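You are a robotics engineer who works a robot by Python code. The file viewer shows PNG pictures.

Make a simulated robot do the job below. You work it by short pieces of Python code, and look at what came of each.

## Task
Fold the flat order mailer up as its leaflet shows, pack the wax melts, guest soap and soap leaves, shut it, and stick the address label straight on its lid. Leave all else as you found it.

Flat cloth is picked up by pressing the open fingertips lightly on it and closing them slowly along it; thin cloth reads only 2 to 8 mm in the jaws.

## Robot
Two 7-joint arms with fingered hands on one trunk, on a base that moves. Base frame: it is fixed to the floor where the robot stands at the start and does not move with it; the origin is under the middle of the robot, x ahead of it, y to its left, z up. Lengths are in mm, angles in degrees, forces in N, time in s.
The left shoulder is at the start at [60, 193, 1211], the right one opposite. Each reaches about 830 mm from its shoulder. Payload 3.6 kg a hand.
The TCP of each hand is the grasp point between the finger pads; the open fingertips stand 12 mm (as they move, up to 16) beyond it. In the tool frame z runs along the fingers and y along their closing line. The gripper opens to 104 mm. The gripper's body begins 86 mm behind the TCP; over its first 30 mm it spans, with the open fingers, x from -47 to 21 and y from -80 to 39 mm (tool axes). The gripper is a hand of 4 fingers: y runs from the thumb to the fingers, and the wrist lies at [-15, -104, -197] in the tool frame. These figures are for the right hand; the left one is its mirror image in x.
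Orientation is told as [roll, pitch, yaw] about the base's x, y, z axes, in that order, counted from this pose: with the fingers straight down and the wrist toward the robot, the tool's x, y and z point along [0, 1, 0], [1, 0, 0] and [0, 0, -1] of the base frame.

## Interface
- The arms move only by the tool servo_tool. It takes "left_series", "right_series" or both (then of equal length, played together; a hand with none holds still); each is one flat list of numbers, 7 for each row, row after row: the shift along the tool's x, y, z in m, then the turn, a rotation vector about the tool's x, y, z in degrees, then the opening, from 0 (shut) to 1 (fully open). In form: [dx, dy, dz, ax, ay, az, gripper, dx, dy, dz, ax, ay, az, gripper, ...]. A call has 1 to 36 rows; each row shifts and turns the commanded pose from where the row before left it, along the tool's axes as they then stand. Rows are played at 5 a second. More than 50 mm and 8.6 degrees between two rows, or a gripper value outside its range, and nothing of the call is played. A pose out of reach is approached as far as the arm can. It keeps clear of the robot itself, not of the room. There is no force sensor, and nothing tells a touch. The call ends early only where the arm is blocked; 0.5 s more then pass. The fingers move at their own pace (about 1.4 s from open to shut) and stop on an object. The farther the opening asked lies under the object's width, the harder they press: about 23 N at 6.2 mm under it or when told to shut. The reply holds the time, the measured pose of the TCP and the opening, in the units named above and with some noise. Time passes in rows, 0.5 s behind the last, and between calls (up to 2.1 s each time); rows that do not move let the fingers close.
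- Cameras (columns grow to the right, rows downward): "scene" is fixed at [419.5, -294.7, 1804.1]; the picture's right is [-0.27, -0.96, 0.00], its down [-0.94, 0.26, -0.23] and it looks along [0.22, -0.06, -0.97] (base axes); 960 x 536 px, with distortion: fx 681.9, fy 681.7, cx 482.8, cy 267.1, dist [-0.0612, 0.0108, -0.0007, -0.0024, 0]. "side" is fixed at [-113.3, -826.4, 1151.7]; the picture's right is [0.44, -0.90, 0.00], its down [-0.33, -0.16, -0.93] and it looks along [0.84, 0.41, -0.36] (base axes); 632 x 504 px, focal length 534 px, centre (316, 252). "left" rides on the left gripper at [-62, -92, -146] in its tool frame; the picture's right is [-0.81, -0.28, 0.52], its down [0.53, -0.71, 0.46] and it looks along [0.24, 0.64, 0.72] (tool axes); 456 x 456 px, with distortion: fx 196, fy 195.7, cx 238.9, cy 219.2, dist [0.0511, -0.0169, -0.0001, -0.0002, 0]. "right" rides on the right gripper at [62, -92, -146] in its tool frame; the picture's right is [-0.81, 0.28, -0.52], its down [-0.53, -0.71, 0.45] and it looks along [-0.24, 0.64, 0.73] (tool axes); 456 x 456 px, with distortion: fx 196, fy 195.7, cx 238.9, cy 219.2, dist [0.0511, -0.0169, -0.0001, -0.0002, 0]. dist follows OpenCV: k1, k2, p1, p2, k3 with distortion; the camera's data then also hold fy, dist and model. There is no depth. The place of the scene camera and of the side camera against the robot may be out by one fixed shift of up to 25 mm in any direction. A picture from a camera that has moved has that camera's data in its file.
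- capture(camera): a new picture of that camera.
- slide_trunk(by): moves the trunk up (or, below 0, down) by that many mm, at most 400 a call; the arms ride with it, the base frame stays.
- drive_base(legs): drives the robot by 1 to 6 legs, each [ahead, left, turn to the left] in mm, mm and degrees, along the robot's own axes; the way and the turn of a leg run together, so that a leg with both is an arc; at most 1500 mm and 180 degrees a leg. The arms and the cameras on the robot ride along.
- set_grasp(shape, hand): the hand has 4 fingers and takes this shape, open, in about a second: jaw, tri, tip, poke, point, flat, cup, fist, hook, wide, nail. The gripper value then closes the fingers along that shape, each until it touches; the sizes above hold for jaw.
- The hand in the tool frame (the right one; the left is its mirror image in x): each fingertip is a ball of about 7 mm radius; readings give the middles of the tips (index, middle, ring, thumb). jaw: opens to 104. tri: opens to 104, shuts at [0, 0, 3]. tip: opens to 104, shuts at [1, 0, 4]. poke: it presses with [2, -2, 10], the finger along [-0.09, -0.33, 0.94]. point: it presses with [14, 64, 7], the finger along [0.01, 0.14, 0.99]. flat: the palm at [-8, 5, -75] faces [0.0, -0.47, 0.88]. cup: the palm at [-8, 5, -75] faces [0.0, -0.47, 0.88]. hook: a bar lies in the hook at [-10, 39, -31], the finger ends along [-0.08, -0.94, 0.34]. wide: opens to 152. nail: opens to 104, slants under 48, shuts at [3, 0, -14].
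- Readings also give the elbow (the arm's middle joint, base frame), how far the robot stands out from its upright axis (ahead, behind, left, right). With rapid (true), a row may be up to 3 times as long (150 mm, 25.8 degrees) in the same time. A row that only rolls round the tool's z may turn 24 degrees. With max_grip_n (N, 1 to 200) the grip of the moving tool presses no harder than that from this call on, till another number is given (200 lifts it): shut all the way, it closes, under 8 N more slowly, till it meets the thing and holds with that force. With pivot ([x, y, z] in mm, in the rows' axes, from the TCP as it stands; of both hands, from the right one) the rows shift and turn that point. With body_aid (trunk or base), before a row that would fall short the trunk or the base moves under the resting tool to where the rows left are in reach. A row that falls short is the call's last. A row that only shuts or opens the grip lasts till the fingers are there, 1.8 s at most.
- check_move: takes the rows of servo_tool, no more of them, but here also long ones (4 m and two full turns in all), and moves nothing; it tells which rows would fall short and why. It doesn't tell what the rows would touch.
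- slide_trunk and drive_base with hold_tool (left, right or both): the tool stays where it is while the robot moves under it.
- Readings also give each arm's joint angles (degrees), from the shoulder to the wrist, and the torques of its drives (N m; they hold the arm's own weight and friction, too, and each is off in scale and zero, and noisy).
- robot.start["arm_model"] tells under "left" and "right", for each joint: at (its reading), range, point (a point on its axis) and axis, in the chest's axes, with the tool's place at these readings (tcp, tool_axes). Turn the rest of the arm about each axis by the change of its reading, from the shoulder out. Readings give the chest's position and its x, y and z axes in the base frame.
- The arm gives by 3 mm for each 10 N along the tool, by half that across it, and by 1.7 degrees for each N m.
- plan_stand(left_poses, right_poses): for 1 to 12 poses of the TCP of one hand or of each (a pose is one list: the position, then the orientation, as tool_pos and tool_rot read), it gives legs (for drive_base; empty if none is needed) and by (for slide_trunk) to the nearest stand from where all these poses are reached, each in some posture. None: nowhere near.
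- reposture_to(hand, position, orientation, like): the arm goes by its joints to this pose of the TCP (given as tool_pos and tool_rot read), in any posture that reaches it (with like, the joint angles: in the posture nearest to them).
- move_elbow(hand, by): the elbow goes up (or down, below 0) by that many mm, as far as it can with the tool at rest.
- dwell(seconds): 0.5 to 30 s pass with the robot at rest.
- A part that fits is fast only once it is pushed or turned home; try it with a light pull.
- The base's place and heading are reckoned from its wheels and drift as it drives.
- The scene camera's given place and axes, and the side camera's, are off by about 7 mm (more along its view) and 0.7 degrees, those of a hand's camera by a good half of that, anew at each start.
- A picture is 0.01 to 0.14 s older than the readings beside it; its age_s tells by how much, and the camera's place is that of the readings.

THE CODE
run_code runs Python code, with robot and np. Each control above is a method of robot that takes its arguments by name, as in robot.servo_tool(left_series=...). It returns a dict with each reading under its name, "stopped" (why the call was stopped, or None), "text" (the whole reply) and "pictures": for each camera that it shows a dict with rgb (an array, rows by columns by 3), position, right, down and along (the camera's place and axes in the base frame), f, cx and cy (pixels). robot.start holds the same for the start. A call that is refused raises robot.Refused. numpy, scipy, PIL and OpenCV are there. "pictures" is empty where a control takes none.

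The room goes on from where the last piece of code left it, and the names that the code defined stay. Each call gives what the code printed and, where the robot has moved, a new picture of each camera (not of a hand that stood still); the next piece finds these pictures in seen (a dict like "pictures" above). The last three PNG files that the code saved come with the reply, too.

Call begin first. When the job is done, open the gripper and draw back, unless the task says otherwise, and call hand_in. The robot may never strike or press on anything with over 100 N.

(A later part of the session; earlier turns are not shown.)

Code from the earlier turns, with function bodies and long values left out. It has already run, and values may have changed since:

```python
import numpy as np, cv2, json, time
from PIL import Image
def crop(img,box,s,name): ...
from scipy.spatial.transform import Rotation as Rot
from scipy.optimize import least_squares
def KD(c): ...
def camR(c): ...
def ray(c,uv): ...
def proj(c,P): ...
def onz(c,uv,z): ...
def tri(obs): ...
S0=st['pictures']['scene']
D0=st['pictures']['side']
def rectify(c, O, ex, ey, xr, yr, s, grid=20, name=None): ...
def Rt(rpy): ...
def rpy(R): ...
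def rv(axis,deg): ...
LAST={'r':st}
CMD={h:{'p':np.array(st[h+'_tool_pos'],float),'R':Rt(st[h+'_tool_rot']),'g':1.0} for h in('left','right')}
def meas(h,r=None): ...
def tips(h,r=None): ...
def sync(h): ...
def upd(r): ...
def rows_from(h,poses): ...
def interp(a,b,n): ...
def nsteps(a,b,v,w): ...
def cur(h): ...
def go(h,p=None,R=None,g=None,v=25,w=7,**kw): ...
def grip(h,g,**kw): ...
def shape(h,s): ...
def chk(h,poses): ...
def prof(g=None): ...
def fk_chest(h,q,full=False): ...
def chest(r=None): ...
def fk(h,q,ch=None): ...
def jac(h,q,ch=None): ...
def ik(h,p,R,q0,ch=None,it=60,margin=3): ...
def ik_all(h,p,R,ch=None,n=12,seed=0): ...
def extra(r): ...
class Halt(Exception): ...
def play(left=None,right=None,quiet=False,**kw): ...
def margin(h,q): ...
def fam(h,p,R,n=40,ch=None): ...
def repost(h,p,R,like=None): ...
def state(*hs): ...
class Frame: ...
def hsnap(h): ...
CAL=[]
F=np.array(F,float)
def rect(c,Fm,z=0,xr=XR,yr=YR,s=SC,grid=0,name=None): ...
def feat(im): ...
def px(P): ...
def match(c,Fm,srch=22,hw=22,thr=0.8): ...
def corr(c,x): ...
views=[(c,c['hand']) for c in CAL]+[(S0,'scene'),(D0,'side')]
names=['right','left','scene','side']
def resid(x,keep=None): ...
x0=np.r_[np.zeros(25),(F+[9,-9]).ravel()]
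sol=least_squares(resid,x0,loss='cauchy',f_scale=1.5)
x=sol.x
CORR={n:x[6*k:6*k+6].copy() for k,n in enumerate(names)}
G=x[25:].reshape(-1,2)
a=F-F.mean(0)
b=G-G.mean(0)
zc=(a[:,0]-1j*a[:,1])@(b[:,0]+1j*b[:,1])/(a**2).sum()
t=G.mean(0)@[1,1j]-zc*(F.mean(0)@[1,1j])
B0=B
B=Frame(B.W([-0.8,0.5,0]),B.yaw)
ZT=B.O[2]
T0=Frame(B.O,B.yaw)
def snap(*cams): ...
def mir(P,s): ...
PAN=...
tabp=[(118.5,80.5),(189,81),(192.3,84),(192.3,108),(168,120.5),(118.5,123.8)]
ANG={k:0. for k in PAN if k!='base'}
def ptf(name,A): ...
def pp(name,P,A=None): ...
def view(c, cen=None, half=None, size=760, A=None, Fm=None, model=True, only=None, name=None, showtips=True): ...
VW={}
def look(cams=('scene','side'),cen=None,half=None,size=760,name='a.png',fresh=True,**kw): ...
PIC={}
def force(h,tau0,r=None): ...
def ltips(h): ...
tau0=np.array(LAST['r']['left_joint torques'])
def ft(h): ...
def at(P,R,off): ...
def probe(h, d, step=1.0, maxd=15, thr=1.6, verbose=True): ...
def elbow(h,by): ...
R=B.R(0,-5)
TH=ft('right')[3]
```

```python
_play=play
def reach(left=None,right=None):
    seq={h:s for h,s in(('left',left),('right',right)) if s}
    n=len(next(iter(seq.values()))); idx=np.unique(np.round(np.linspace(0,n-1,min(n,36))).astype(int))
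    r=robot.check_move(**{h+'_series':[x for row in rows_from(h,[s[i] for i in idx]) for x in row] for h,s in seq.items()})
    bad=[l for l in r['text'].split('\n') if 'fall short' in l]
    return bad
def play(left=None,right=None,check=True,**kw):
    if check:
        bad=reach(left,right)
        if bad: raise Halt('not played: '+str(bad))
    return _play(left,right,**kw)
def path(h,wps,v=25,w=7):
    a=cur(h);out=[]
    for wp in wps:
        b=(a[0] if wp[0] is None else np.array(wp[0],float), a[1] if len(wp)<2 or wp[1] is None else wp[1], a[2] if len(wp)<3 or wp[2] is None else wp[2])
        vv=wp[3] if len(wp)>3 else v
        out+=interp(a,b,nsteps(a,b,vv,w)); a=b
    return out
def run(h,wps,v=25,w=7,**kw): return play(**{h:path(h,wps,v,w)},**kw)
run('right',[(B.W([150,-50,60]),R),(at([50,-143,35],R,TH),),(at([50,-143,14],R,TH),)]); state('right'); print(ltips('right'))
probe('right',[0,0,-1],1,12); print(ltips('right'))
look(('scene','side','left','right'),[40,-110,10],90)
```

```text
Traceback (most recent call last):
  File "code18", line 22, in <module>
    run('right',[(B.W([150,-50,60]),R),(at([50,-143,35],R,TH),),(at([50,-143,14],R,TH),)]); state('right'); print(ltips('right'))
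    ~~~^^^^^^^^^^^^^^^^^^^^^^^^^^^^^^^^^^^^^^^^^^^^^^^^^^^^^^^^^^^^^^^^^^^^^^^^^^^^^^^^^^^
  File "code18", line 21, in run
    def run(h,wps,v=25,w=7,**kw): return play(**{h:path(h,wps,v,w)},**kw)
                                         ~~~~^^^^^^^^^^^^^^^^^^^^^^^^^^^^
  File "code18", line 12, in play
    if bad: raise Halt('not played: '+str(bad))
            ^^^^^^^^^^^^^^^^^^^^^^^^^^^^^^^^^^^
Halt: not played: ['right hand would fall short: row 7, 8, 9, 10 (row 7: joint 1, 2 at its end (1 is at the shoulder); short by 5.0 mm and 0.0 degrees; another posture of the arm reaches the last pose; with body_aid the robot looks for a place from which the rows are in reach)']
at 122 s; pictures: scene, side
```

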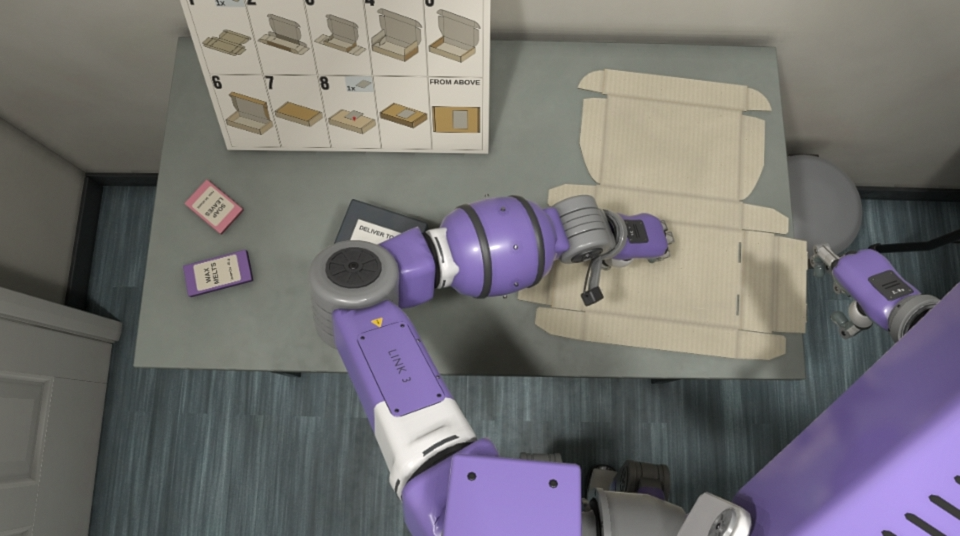

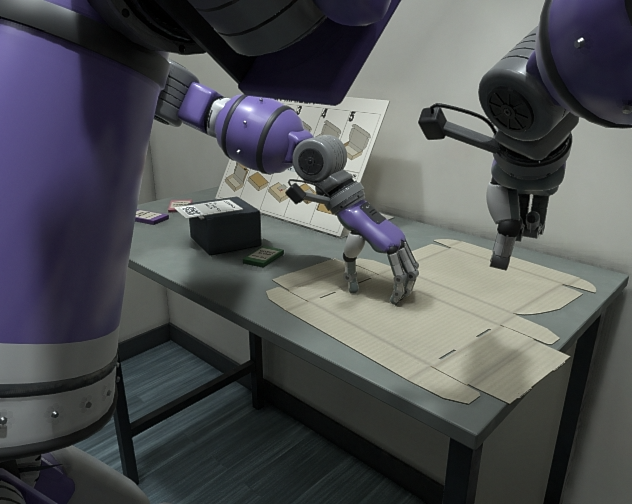

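```python
state('right')
p=B.W([150,-30,110]); q,e=ik('right',p,B.R(25),[65,50,-60,125,50,-65,25]); print(q,e,B.L(fk('right',q)[2][3]))
repost('right',p,B.R(25),q); state('right')
run('right',[(B.W([120,-70,50]),R),(at([50,-143,35],R,TH),),(at([50,-143,14],R,TH),)]); state('right'); print(ltips('right'))
probe('right',[0,0,-1],1,12); print(ltips('right'))
look(('scene','side','left','right'),[40,-110,10],90)
```

```text
right [448.4, -778.0, 934.5] [-0.3, -1.3, 3.1] err [0. 0. 0.] w 46.2 q [-17.3, 102.0, 15.8, 143.7, 37.2, -42.1, 61.4] elb [126.0, -954.4, 1246.0]
[ 53.5  72.5 -52.8 137.3  38.6 -58.1  44.3] 0.09162293040069978 [ 447.1 -278.3  336.4]
right [476.5, -762.7, 892.8] [-0.2, 0.1, 3.0] err [ 0.  -0.7 -0.3] w 46.2 q [52.4, 72.2, -50.8, 137.4, 39.1, -59.0, 43.6] elb [135.4, -941.0, 1112.0]
right [436.3, -638.3, 784.4] [0.0, -4.9, -22.1] err [-2.   1.2 -1.3] w 46.2 q [30.3, 41.1, -66.3, 134.8, -19.2, -86.3, 74.2] elb [145.0, -834.4, 959.9]
[[  49.7  -85.3   18.7]
 [  59.4 -121.4   47.5]
 [  75.8 -125.5   55.4]
 [  49.6 -145.2   12.8]]
 cmd [  50.8 -111.4    1.6] lag -0.1 F [ 1.9 -0.   1.4]
 cmd [  50.8 -111.4    0.6] lag 0.5 F [-1.4  2.6 -2.2]
 cmd [  50.8 -111.4   -0.4] lag 2.3 F [ 2.  -0.5  0.9]
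[[  51.4  -83.4   19.3]
 [  61.2 -119.5   48.1]
 [  77.6 -123.6   56. ]
 [  51.3 -143.3   13.4]]
at 128 s; pictures: scene, right, side, a.png
```

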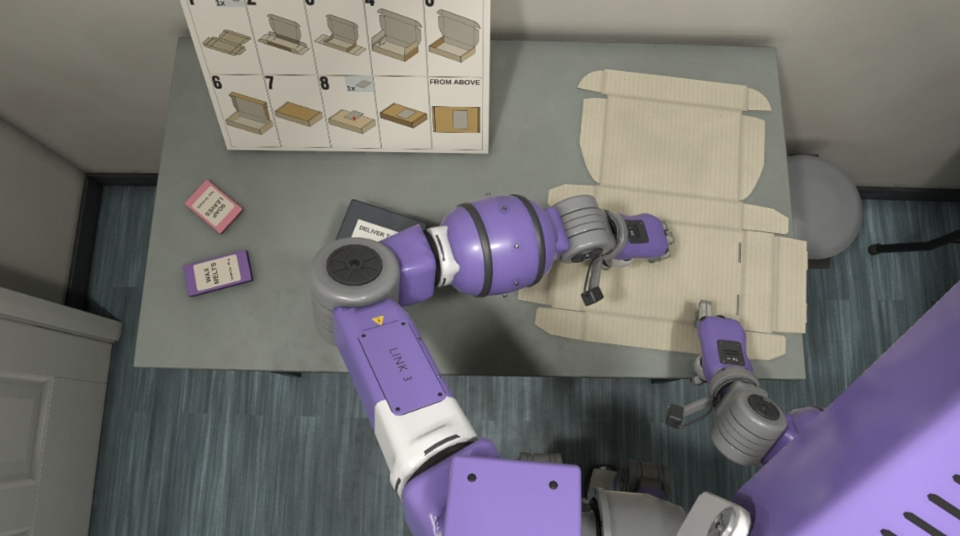

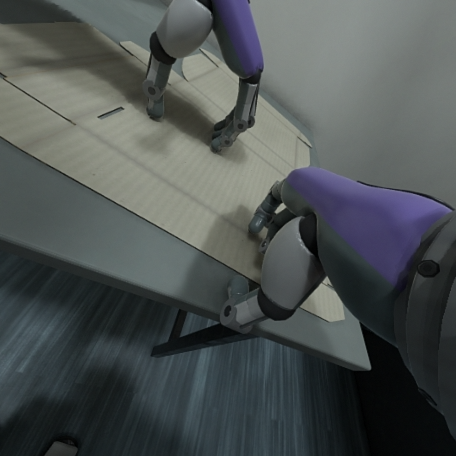

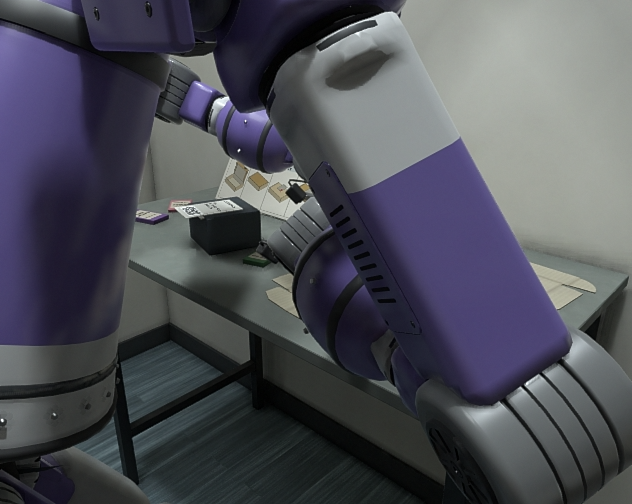

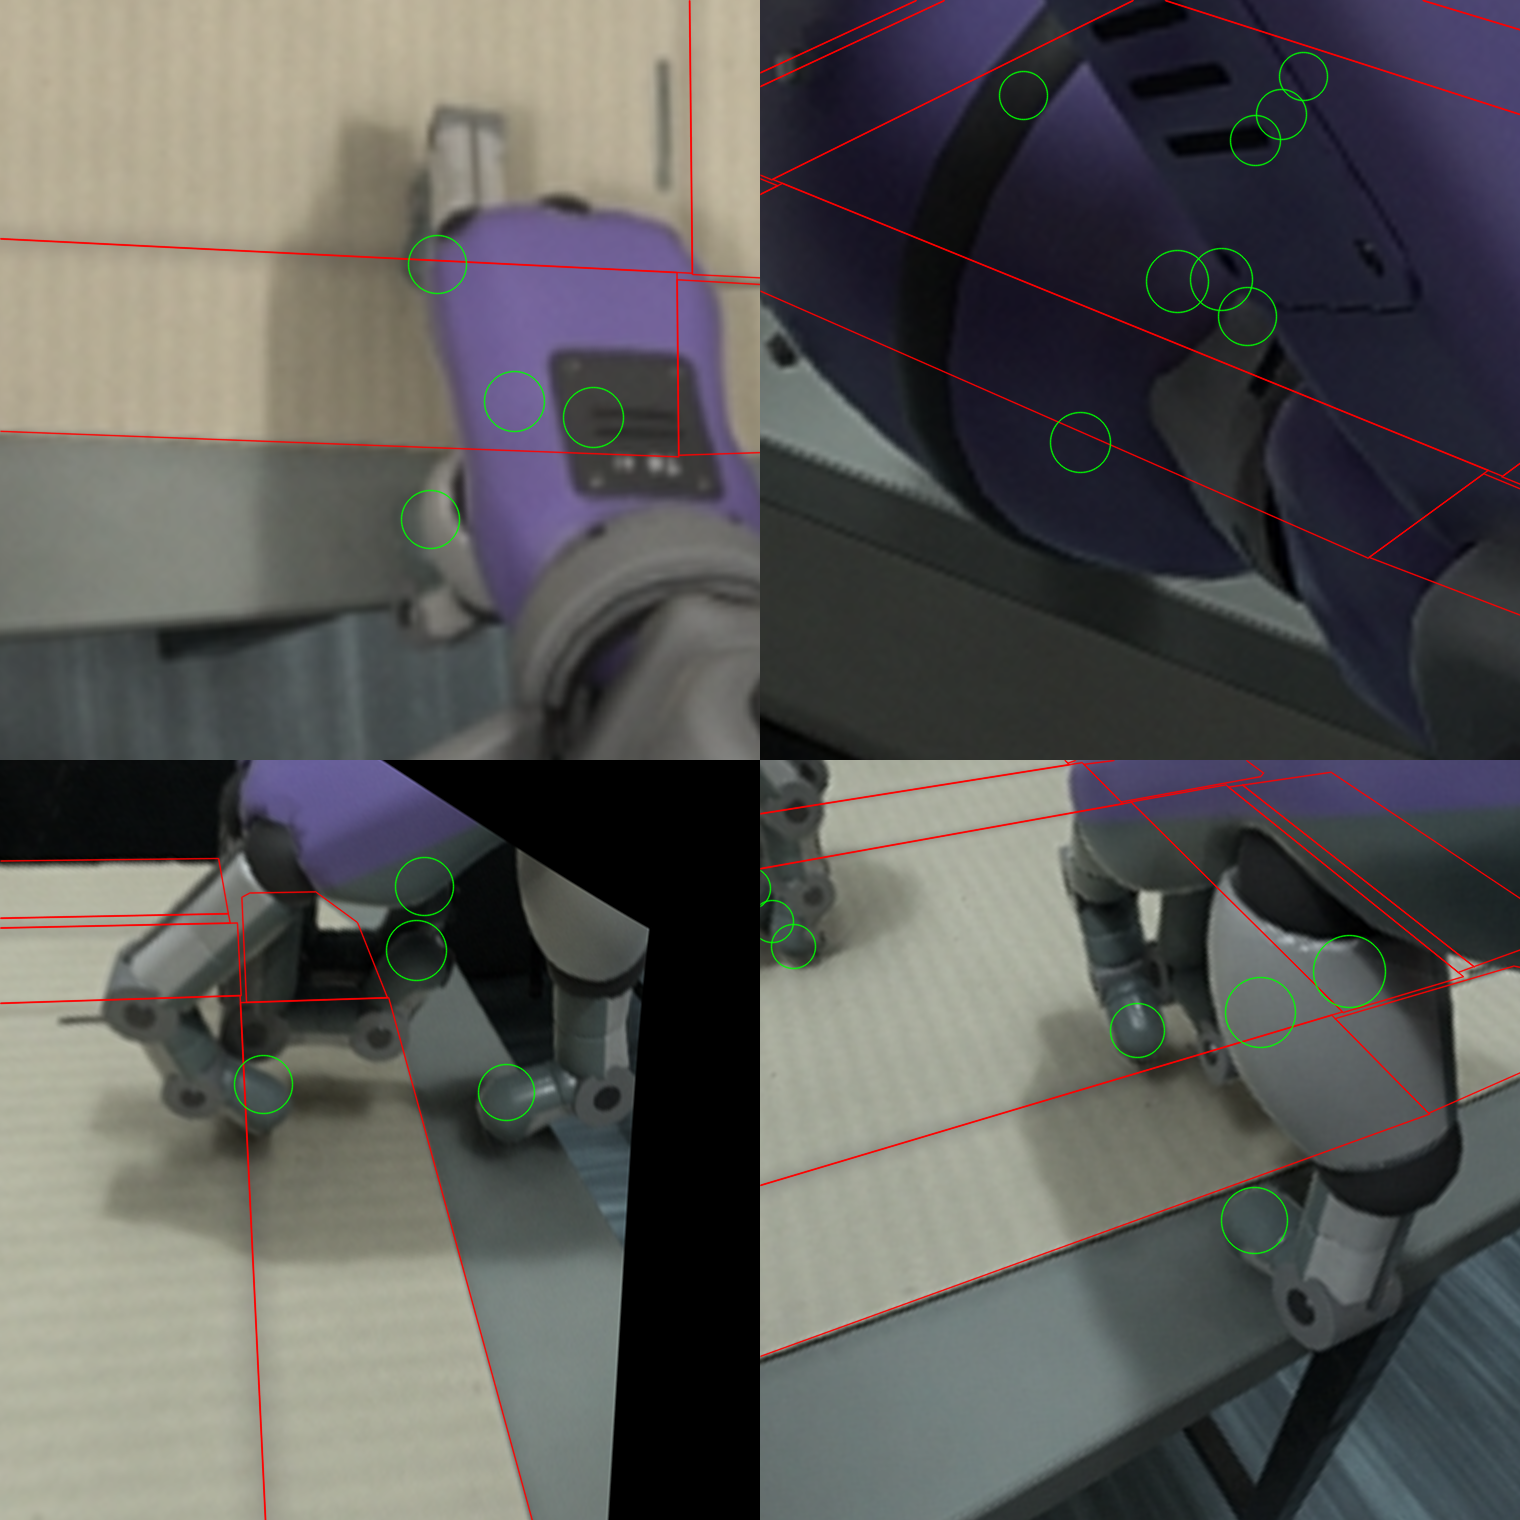

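```python
probe('right',[0,0,-1],1,12,3.0); print(ltips('right'),ft('right'))
look(('left','right'),[50,-130,5],45,showtips=True)
```

```text
cmd [  50.8 -111.4   -1.4] lag 1.0 F [-3.2  2.9 -2.4]
 cmd [  50.8 -111.4   -2.4] lag 0.9 F [-0.5 -0.1 -0. ]
 cmd [  50.8 -111.4   -3.4] lag 1.1 F [-1.   0.3 -0.9]
 cmd [  50.8 -111.4   -4.4] lag 0.6 F [-2.5  1.5 -1. ]
 cmd [  50.8 -111.4   -5.4] lag 1.2 F [-1.   1.1 -2.1]
 cmd [  50.8 -111.4   -6.4] lag 1.4 F [-0.6  0.4 -1.8]
 cmd [  50.8 -111.4   -7.4] lag 0.3 F [-3.   3.2 -4.8]
 cmd [  50.8 -111.4   -8.4] lag 1.2 F [-0.5 -0.5 -1.9]
 cmd [  50.8 -111.4   -9.4] lag 2.3 F [-2.9  4.4 -6.6]
 cmd [  50.8 -111.4  -10.4] lag 3.3 F [ -3.1   4.5 -10.6]
[[  49.3  -82.5   10.2]
 [  59.2 -118.5   39.2]
 [  75.6 -122.5   47. ]
 [  49.3 -142.6    5.3]] [[  0.8  29.7 -14.9]
 [ -9.   -3.8 -46.7]
 [-25.4  -7.2 -54.9]
 [  0.8 -30.6 -14.9]]
at 133 s; pictures: scene, right, side, a.png
```

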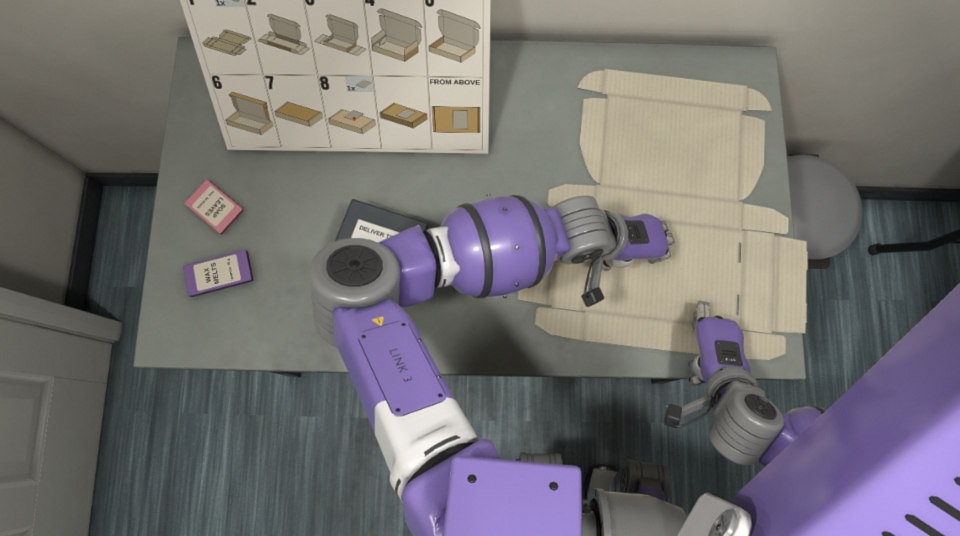

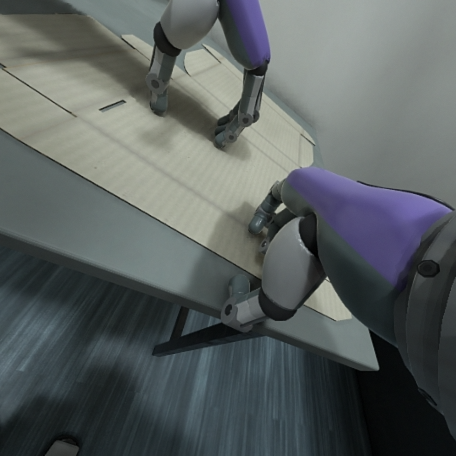

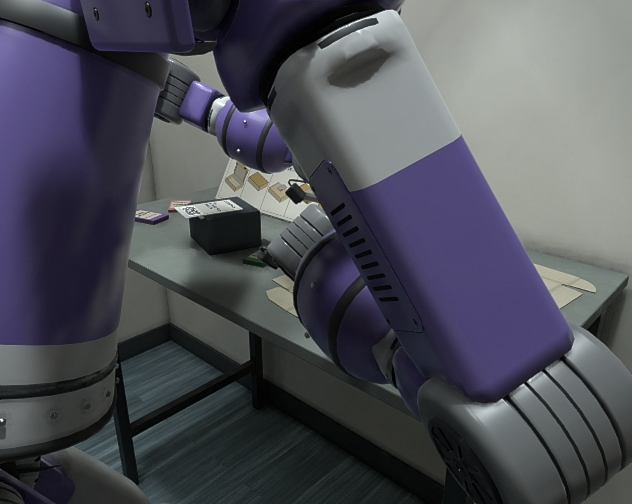

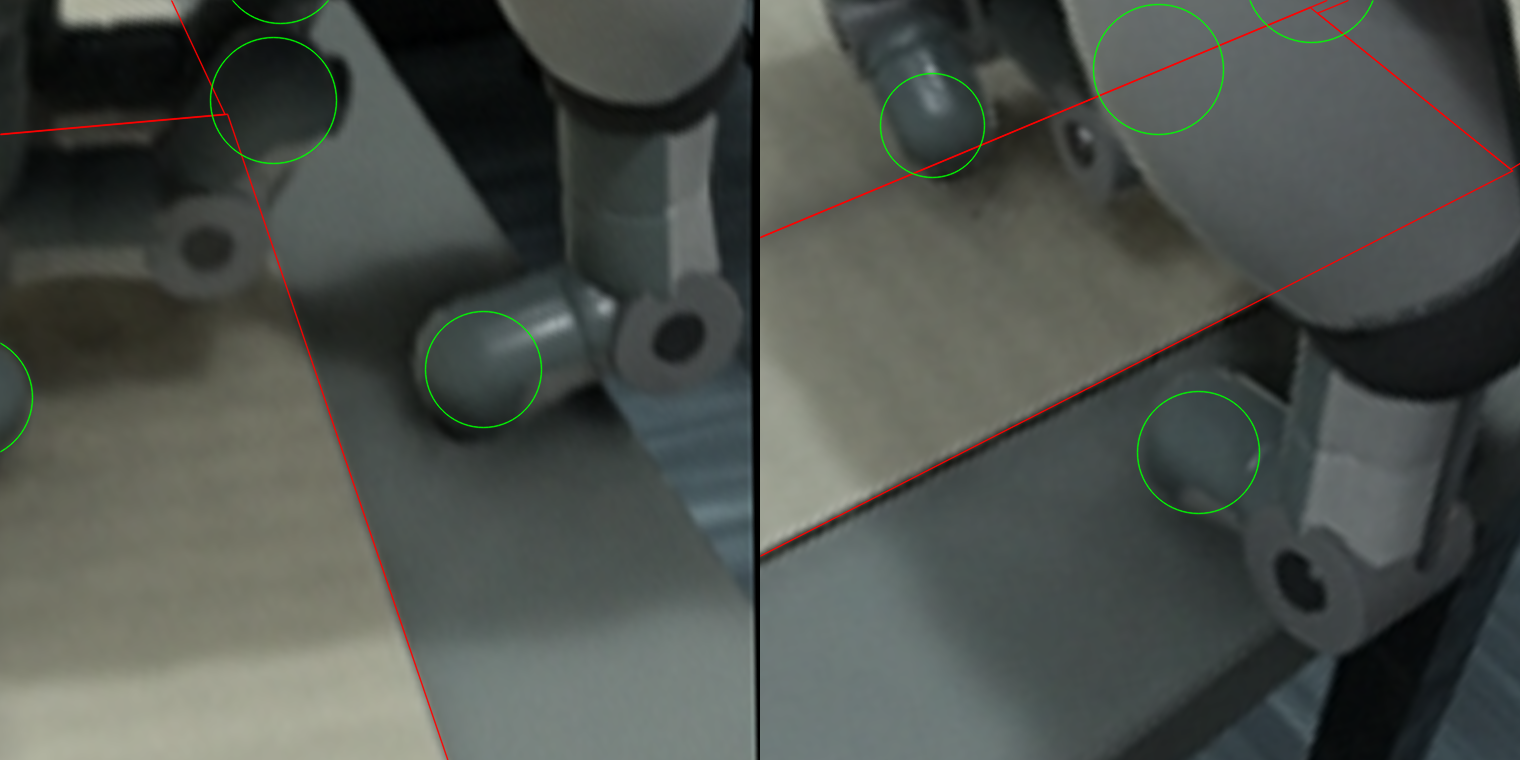

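```python
def rel(h,d,v=25,**kw): return go(h,CMD[h]['p']+B.M@np.array(d,float),v=v,**kw)
rel('right',[0,0,1.2]); tau0=np.array(LAST['r']['right_joint torques'])
ims=[]
for dy in (8,3,2,2,2):
    rel('right',[0,dy,0],v=3); print(ltips('right')[3],B.L(meas('right')[0])-B.L(CMD['right']['p']),force('right',tau0)@B.M,ft('right')[3])
    P=snap('left','right'); ims.append(np.vstack([view(P[n],[50,-125,3],25,380,showtips=False)['im'] for n in P]))
Image.fromarray(np.hstack(ims)).save('a.png')
```

```text
[  48.  -138.4    6.5] [-1.2 -1.8  4. ] [ 1.2  2.2 -1.1] [  1.7 -32.2 -14.3]
[  49.3 -136.3    4.9] [-0.3 -3.3  1.6] [ 0.7  4.8 -3.1] [  1.4 -31.5 -15.1]
[  49.3 -132.1    5.3] [-1.6 -1.4  1.8] [ 0.9  3.4 -1.6] [  0.  -31.2 -15.2]
[  49.3 -130.8    5.8] [-1.8 -2.1  2. ] [ 1.4  3.2 -1.6] [ -0.2 -31.2 -15.5]
[  50.  -127.2    4.9] [ 0.4 -1.6  1.4] [-0.6  6.8 -3.3] [  1.2 -30.1 -15.1]
at 137 s; pictures: scene, right, left, side, a.png
```

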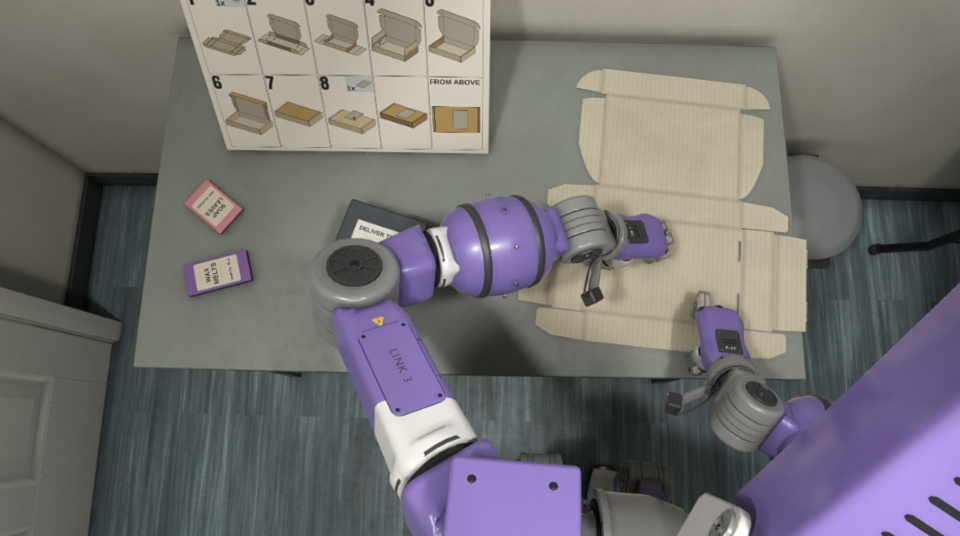

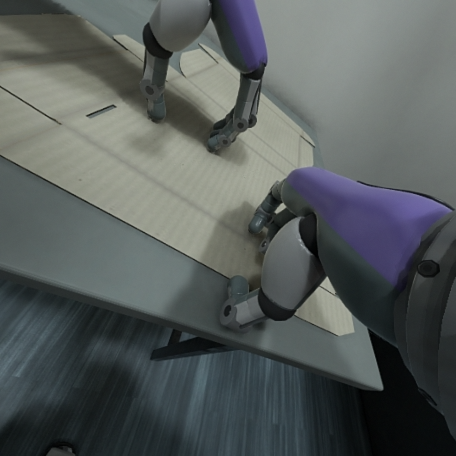

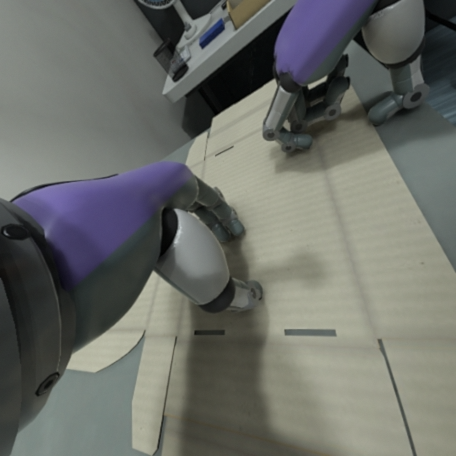

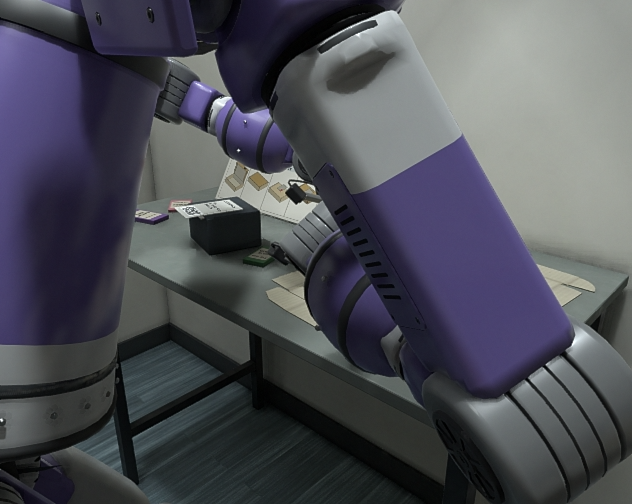

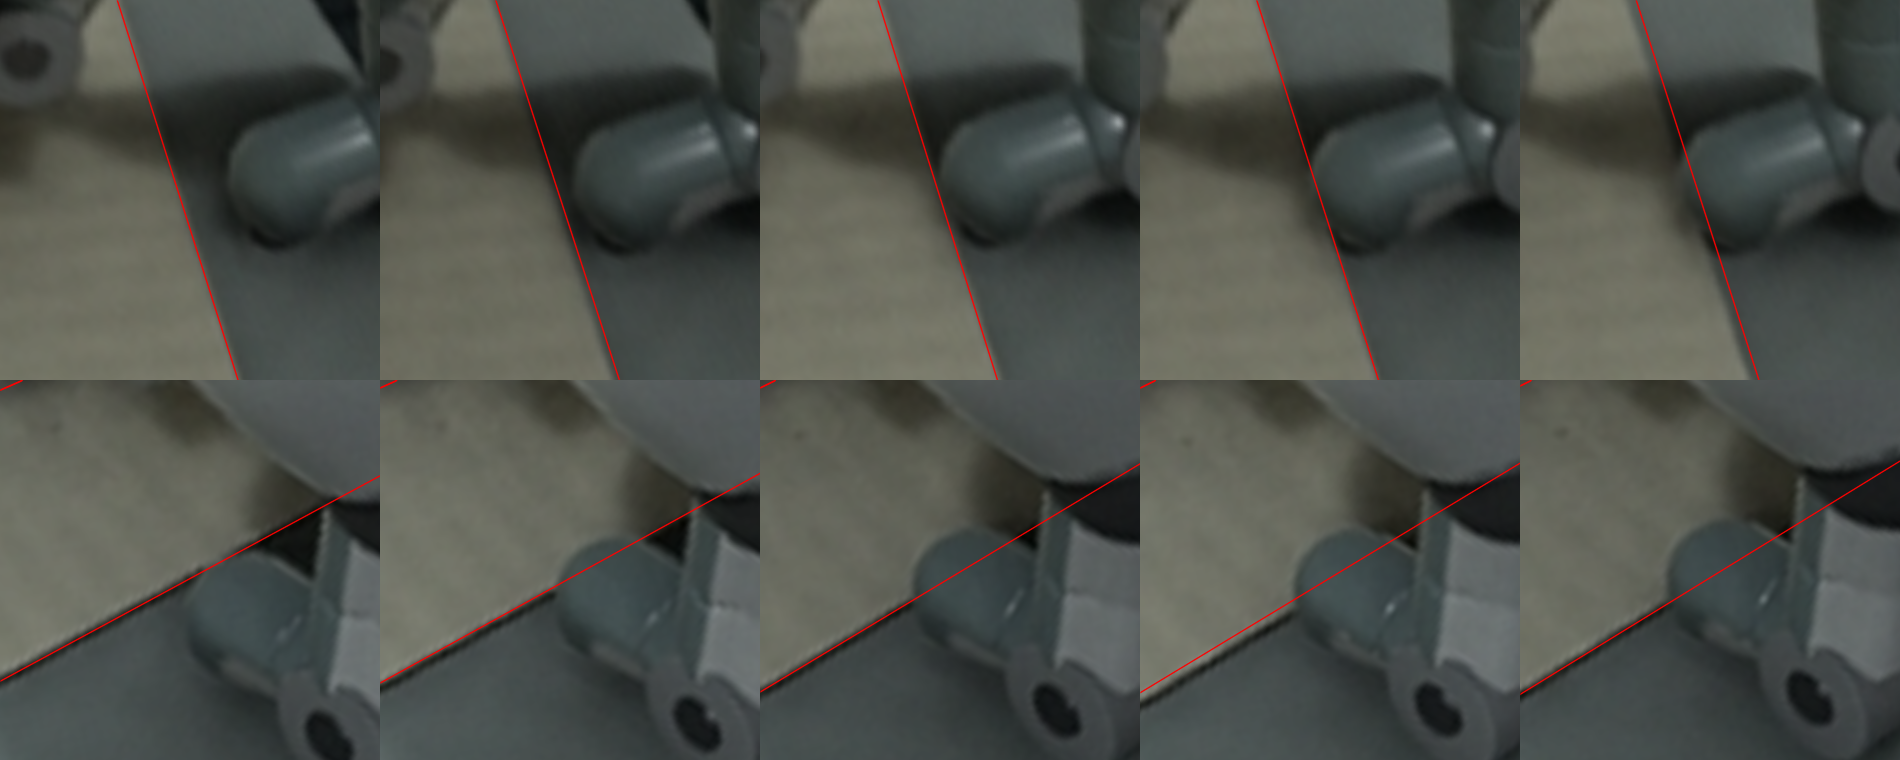

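```python
ims=[]
for d in ([0,0.3,4],[0,0.5,4],[0,1,4],[0,1.5,4]):
    rel('right',d,v=2); print(ltips('right')[3],B.L(meas('right')[0])-B.L(CMD['right']['p']),force('right',tau0)@B.M,ft('right')[3])
    P=snap('left','right'); ims.append(np.vstack([view(P[n],[50,-120,8],40,450,showtips=False)['im'] for n in P]))
Image.fromarray(np.hstack(ims)).save('a.png')
```

```text
[  50.2 -125.7    8.4] [ 0.6 -0.3  1.1] [1.9 3.5 6. ] [  1.2 -30.1 -15.1]
[  49.8 -124.3   10.8] [ 0.2  0.6 -0.5] [-0.   1.6  4. ] [  1.2 -30.1 -15.1]
[  48.7 -124.6   16.2] [-0.9 -0.7  0.9] [ 3.  -0.2  6.3] [  1.2 -30.1 -15.1]
[  50.6 -122.1   19.8] [1.  0.3 0.5] [0.2 1.3 4.6] [  1.2 -30.1 -15.1]
at 141 s; pictures: scene, right, side, a.png
```

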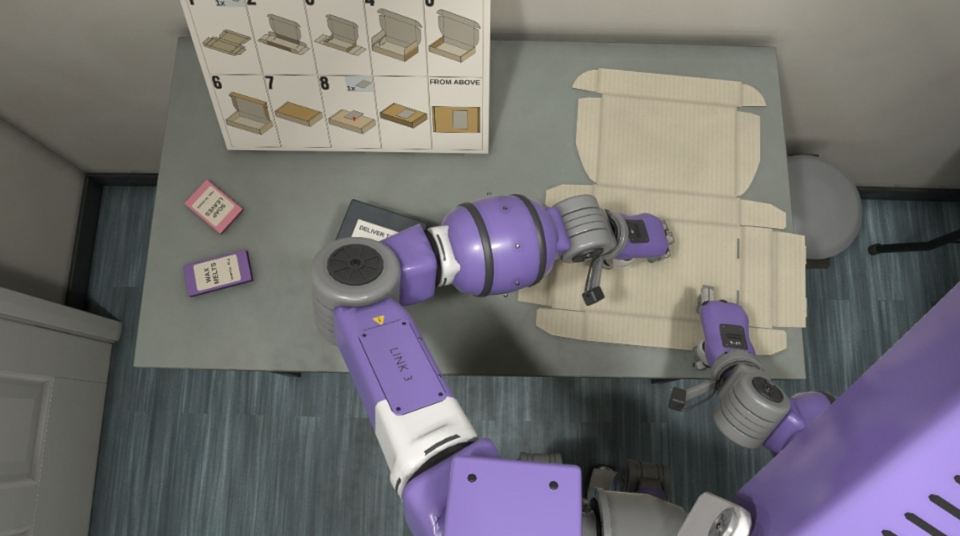

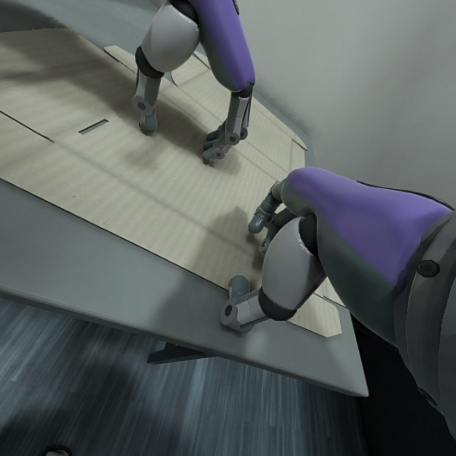

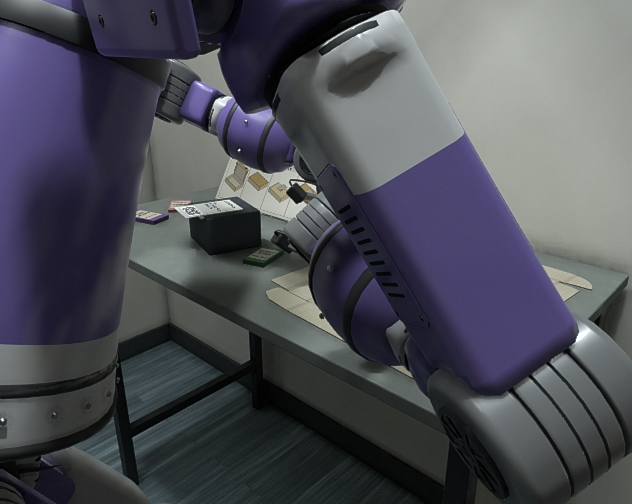

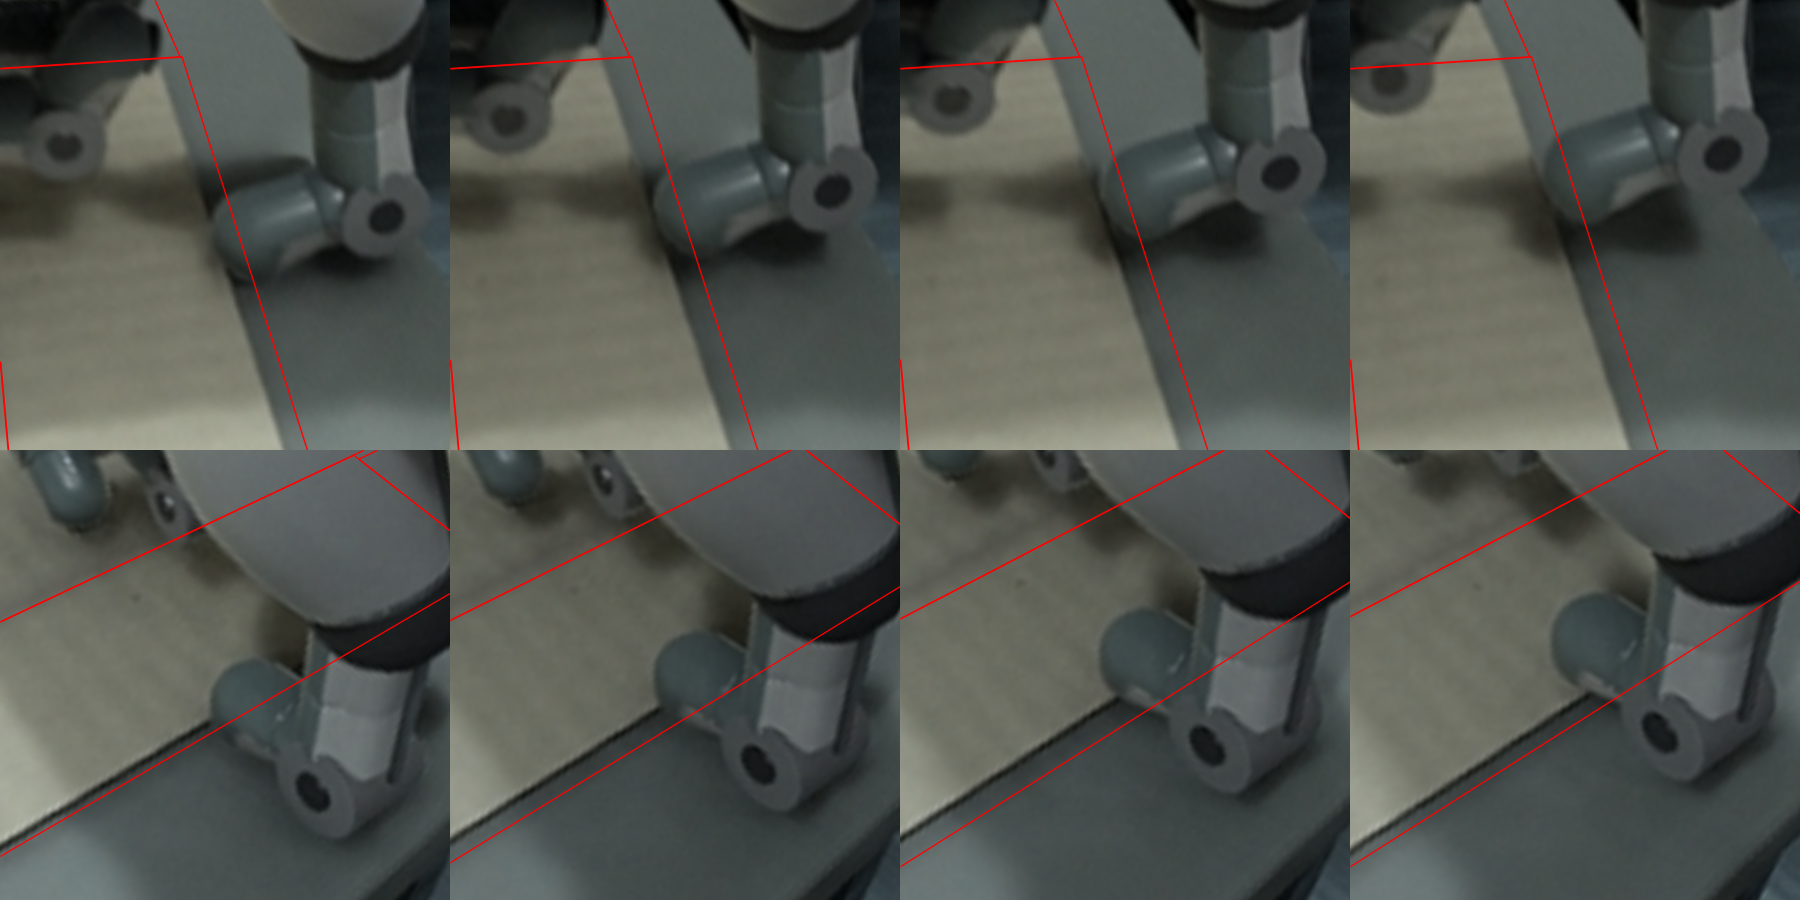

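```python
from scipy.optimize import minimize
from scipy.ndimage import map_coordinates
def gradimg(c,sig=0.8):
    f=cv2.GaussianBlur(c['rgb'].astype(np.float32),(0,0),sig)
    g=f.mean(2)+1.5*(f[...,0]-f[...,2])
    return cv2.Sobel(g,cv2.CV_32F,1,0)/8,cv2.Sobel(g,cv2.CV_32F,0,1)/8
SLOT=[[(s*115.8,t*26),(s*115.8,t*58.5)] for s in(1,-1) for t in(1,-1)]
def free_edges(k):
    P=PAN[k][3]; E=[(P[i],P[(i+1)%len(P)]) for i in range(len(P))]
    if k=='base' or k=='back' or k=='lid' or k.startswith(('str',)): return []
    if k in('front','flap'): return [E[2]]
    if k.startswith('out'): return []
    if k.startswith('in'): return E[:3]
    if k.startswith(('tf','tb')): return E[2:5]
    return E[:-1]
def edge_pts(keys,A,step=3,edges=None):
    Ps=[];Ts=[]
    for k in keys:
        for a,b in (edges or {}).get(k) or free_edges(k):
            a,b=np.array(a),np.array(b);L=np.linalg.norm(b-a);n=max(2,int(L/step));t=(np.arange(n)+.5)/n
            Q=a+t[:,None]*(b-a); Ps.append(pp(k,Q,A)); Ts.append(pp(k,Q+(b-a)/L,A))
    return np.vstack(Ps),np.vstack(Ts)
def escore(cs,Fm,P,T,sig):
    s=0
    for c in cs:
        key=('G',sig)
        if key not in c: c[key]=gradimg(c,sig)
        gx,gy=c[key]; Pw=Fm.W(P); q=proj(c,Pw); t=proj(c,Fm.W(T))-q; L=np.linalg.norm(t,axis=1)+1e-9; t/=L[:,None]
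        Qc=(Pw-c['position'])@camR(c).T; ok=(Qc[:,2]>10)&(np.hypot(Qc[:,0],Qc[:,1])<1.7*Qc[:,2])
        a=map_coordinates(gx,q.T[::-1],order=1);b=map_coordinates(gy,q.T[::-1],order=1)
        v=np.abs(-a*t[:,1]+b*t[:,0])-np.abs(a*t[:,0]+b*t[:,1])
        s+=(np.tanh(np.maximum(v,0)*sig/15)*ok).sum()
    return s/len(P)
def fitpose(cams=('scene',),keys=None,init=None,rng=0):
    global B
    keys=keys or [k for k in PAN]; P,T=edge_pts(keys,ANG); cs=[PIC[n] for n in cams]; F0=init or B
    mk=lambda x:Frame(F0.W([x[0],x[1],0]),F0.yaw+x[2]/3)
    x=np.zeros(3)
    if rng:
        cand=[(a,b,c) for a in np.arange(-rng,rng+1,6) for b in np.arange(-rng,rng+1,6) for c in np.arange(-rng,rng+1,6)]
        x=np.array(max(cand,key=lambda x:escore(cs,mk(x),P[::3],T[::3],3)),float)
    for sig in(3,1.5,0.8):
        o=minimize(lambda x:-escore(cs,mk(x),P,T,sig),x,method='Nelder-Mead',options=dict(initial_simplex=np.vstack([x,x+np.eye(3)*sig*1.5]),xatol=.05,fatol=1e-4)); x=o.x
    B=mk(x); print('pose shift',x[:2],'turn %.2f'%(x[2]/3),'score %.2f'%-o.fun,B,'in T0',T0.L(B.O)); return B
PIC.update(snap('scene')); fitpose(rng=12)
rel('left',[0,0,-2.5],v=2); state('left')
R=B.R(0,-1.0)
run('right',[(at([0,-141,20],R,TH),R),(at([0,-141,8],R,TH),)],v=10)
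probe('right',[0,0,-1],1,12,3.5); print(ltips('right'),ft('right'))
tau0=np.array(LAST['r']['right_joint torques']);ims=[]
for d in ([0,12,0],[0,4,0],[0,2,0],[0,0,6],[0,0,4]):
    rel('right',d,v=4); print(ltips('right')[3],B.L(meas('right')[0])-B.L(CMD['right']['p']),force('right',tau0)@B.M,ft('right')[3])
    P=snap('left','right'); ims.append(np.vstack([view(P[n],[0,-125,3],25,380,showtips=False)['im'] for n in P]))
Image.fromarray(np.hstack(ims)).save('a.png')
```

```text
pose shift [-1.6  3.3] turn 1.35 score 0.74 Frame([564.2, -633.9, 783.1],-20.69) in T0 [-1.6  3.3  0. ]
left [588.7, -582.2, 794.8] [0.0, -0.1, -92.1] err [ 1.  -1.7  7.2] w 53.4 q [86.2, 38.2, -95.2, 102.2, 65.4, -36.6, -4.1] elb [579.4, -207.4, 1086.3]
 cmd [   0.8 -110.3   -6.6] lag 0.7 F [-0.6  1.1 -0.7]
 cmd [   0.8 -110.3   -7.6] lag 1.0 F [-0.1 -0.1 -0.4]
 cmd [   0.8 -110.3   -8.6] lag 0.4 F [ 0.7 -1.7 -0.5]
 cmd [   0.8 -110.3   -9.6] lag 1.9 F [-1.1 -0.8 -4.9]
 cmd [   0.8 -110.3  -10.6] lag 2.9 F [-0.  -1.3 -3.8]
 cmd [   0.8 -110.3  -11.6] lag 3.5 F [-5.  -0.  -9.5]
[[   0.   -79.8    7.4]
 [   9.9 -113.9   38.6]
 [  26.3 -117.6   46.7]
 [  -0.4 -139.4    6.3]] [[  1.1  29.5 -14.7]
 [ -9.   -3.8 -46.7]
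 [-25.4  -7.2 -54.9]
 [  1.2 -30.1 -15.1]]
[  -0.7 -129.1    5.7] [-0.3 -0.3  2.9] [ 3.1  5.9 -0.3] [  1.2 -30.1 -15.1]
[  -1.6 -129.3    6.8] [-0.7 -2.6  4.9] [ 4.1  9.7 -1.7] [  1.8 -32.1 -14.3]
[  -1.4 -126.5    4.4] [-1.6 -2.9  3.3] [ 5.  12.9 -2.1] [  0.8 -31.  -13.5]
[  -0.3 -126.1    7.5] [-0.3 -2.5  0.2] [2.5 9.7 7.8] [  0.8 -31.  -13.5]
[  -1.4 -123.9    9. ] [-1.3 -0.4 -2.4] [1.9 3.9 8. ] [  0.8 -31.  -13.5]
at 151 s; pictures: scene, right, side, a.png
```

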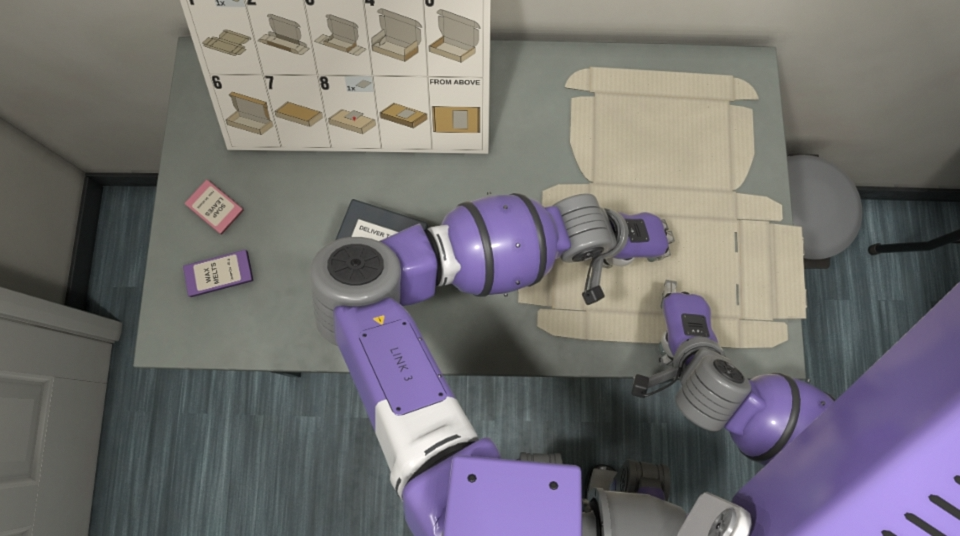

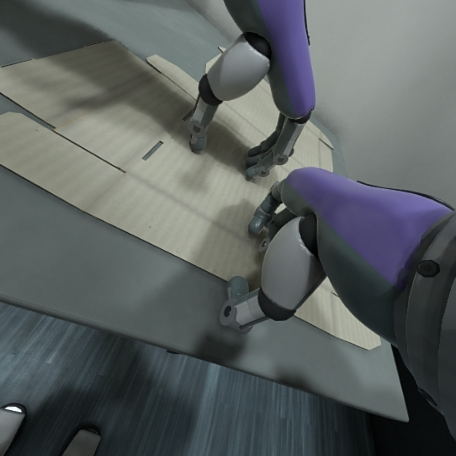

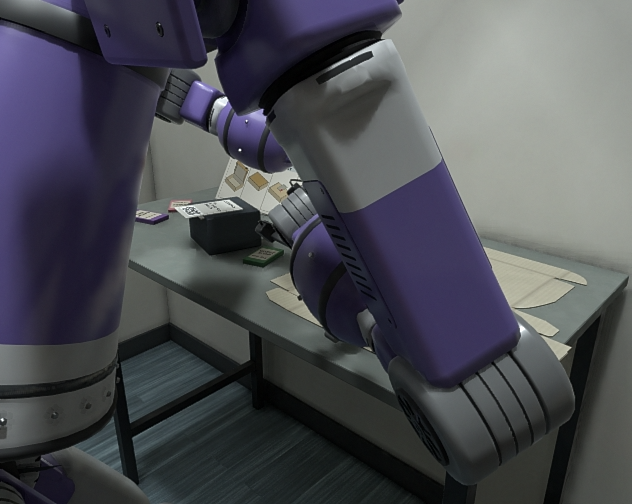

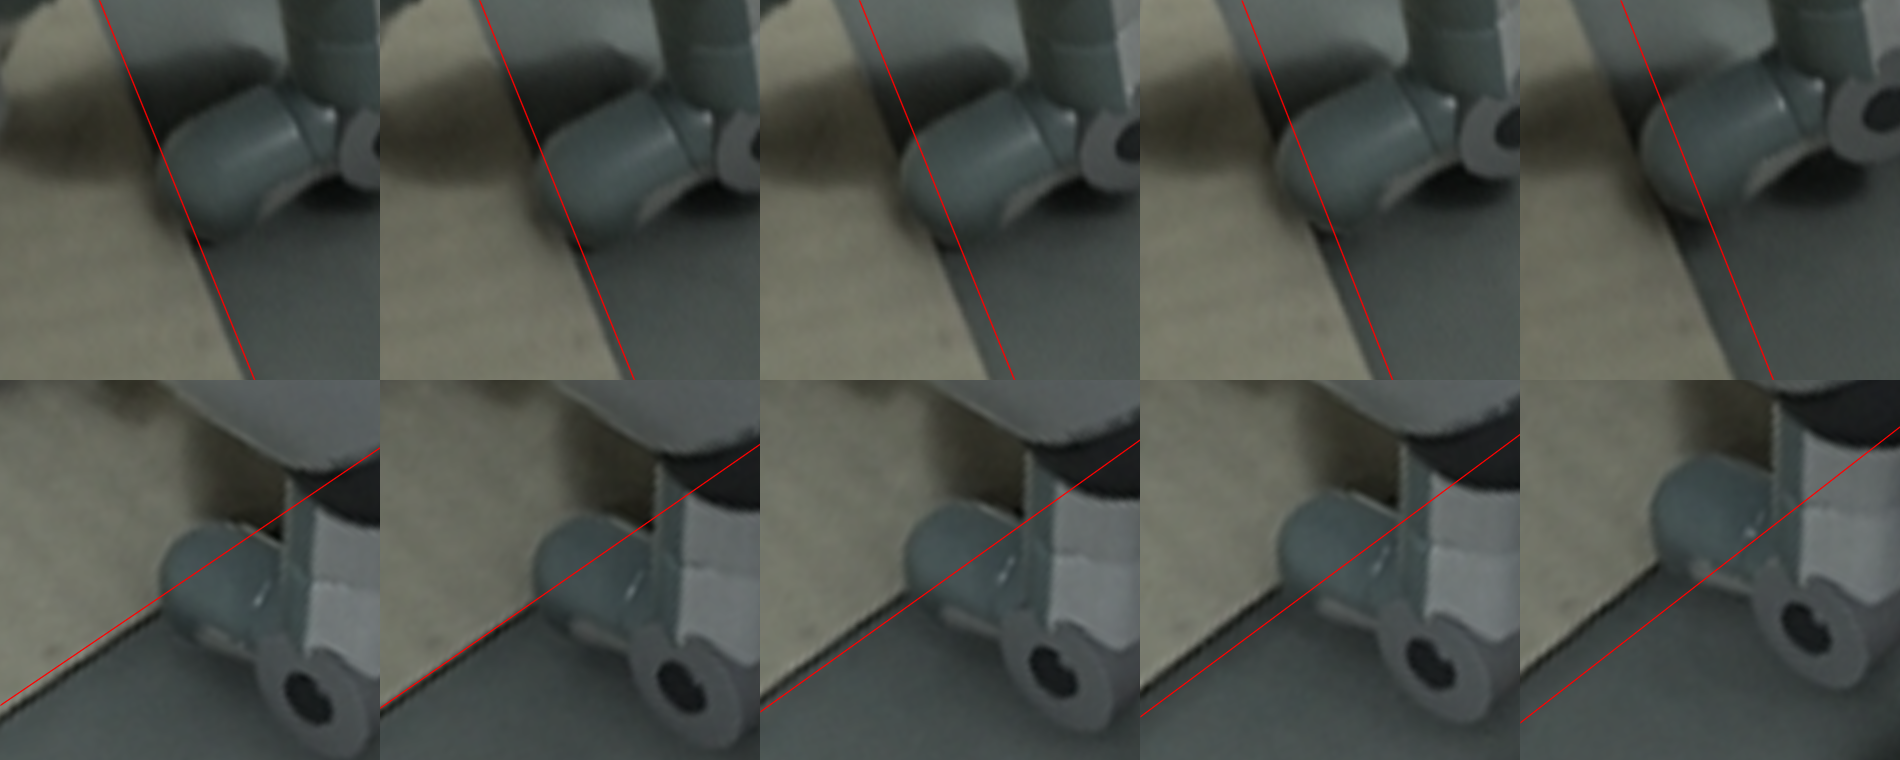

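```python
play(left=path('left',[(CMD['left']['p']+[0,0,50],)],v=17),right=path('right',[(CMD['right']['p']+[0,0,50],)],v=17))
shape('right','jaw'); grip('left',1.0)
PIC.update(snap('scene')); fitpose(rng=12)
Sc=corr(S0,CORR['scene']); Sc['name']='scene'
cn=onz(Sc,[(805,378.3),(776.5,47),(135,366.5)],ZT-1.5); print(cn)
e=cn[0]-cn[2]; yaw=np.degrees(np.arctan2(e[1],e[0]))+90; e2=cn[1]-cn[0]; print(yaw,np.degrees(np.arctan2(e2[1],e2[0])),np.linalg.norm(e),np.linalg.norm(e2))
TB=Frame([*cn[0][:2],ZT],yaw); print(TB,TB.L(B.O),B.yaw-TB.yaw,'robot',TB.L([*LAST['r']['robot x, y, heading'][:2],0]))
_=rect(Sc,TB,-1.5,(-1050,250),(-150,650),1.2,50,'a.png')
state()
```

```text
pose shift [-2.   5.3] turn 2.15 score 0.72 Frame([569.9, -634.0, 783.1],-18.55) in T0 [-3.7  8.6  0. ]
[[ 343.4 -788.6  781.6]
 [ 877.8 -947.4  781.6]
 [ 627.6  184.4  781.6]]
-16.28138463191877 -16.549869377244665 1013.640612302783 557.4429919249194
Frame([343.4, -788.6, 783.1],-16.28) [-211.9  174.1    0. ] -2.264715144294481 robot [-285.  -252.2 -783.1]
left [587.5, -580.9, 837.5] [-0.1, -0.2, -92.1] err [-0.2 -0.4 -0.1] w 97.5 q [90.0, 40.8, -92.8, 108.3, 67.4, -41.4, -1.7] elb [586.1, -196.3, 1103.0]
right [478.2, -602.7, 830.2] [0.1, -0.9, -20.8] err [ 0.6 -0.6 -1.3] w 102.3 q [40.2, 29.5, -64.1, 135.6, -8.2, -100.1, 66.3] elb [206.8, -801.6, 940.2]
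at 159 s; pictures: scene, right, left, side, a.png
```

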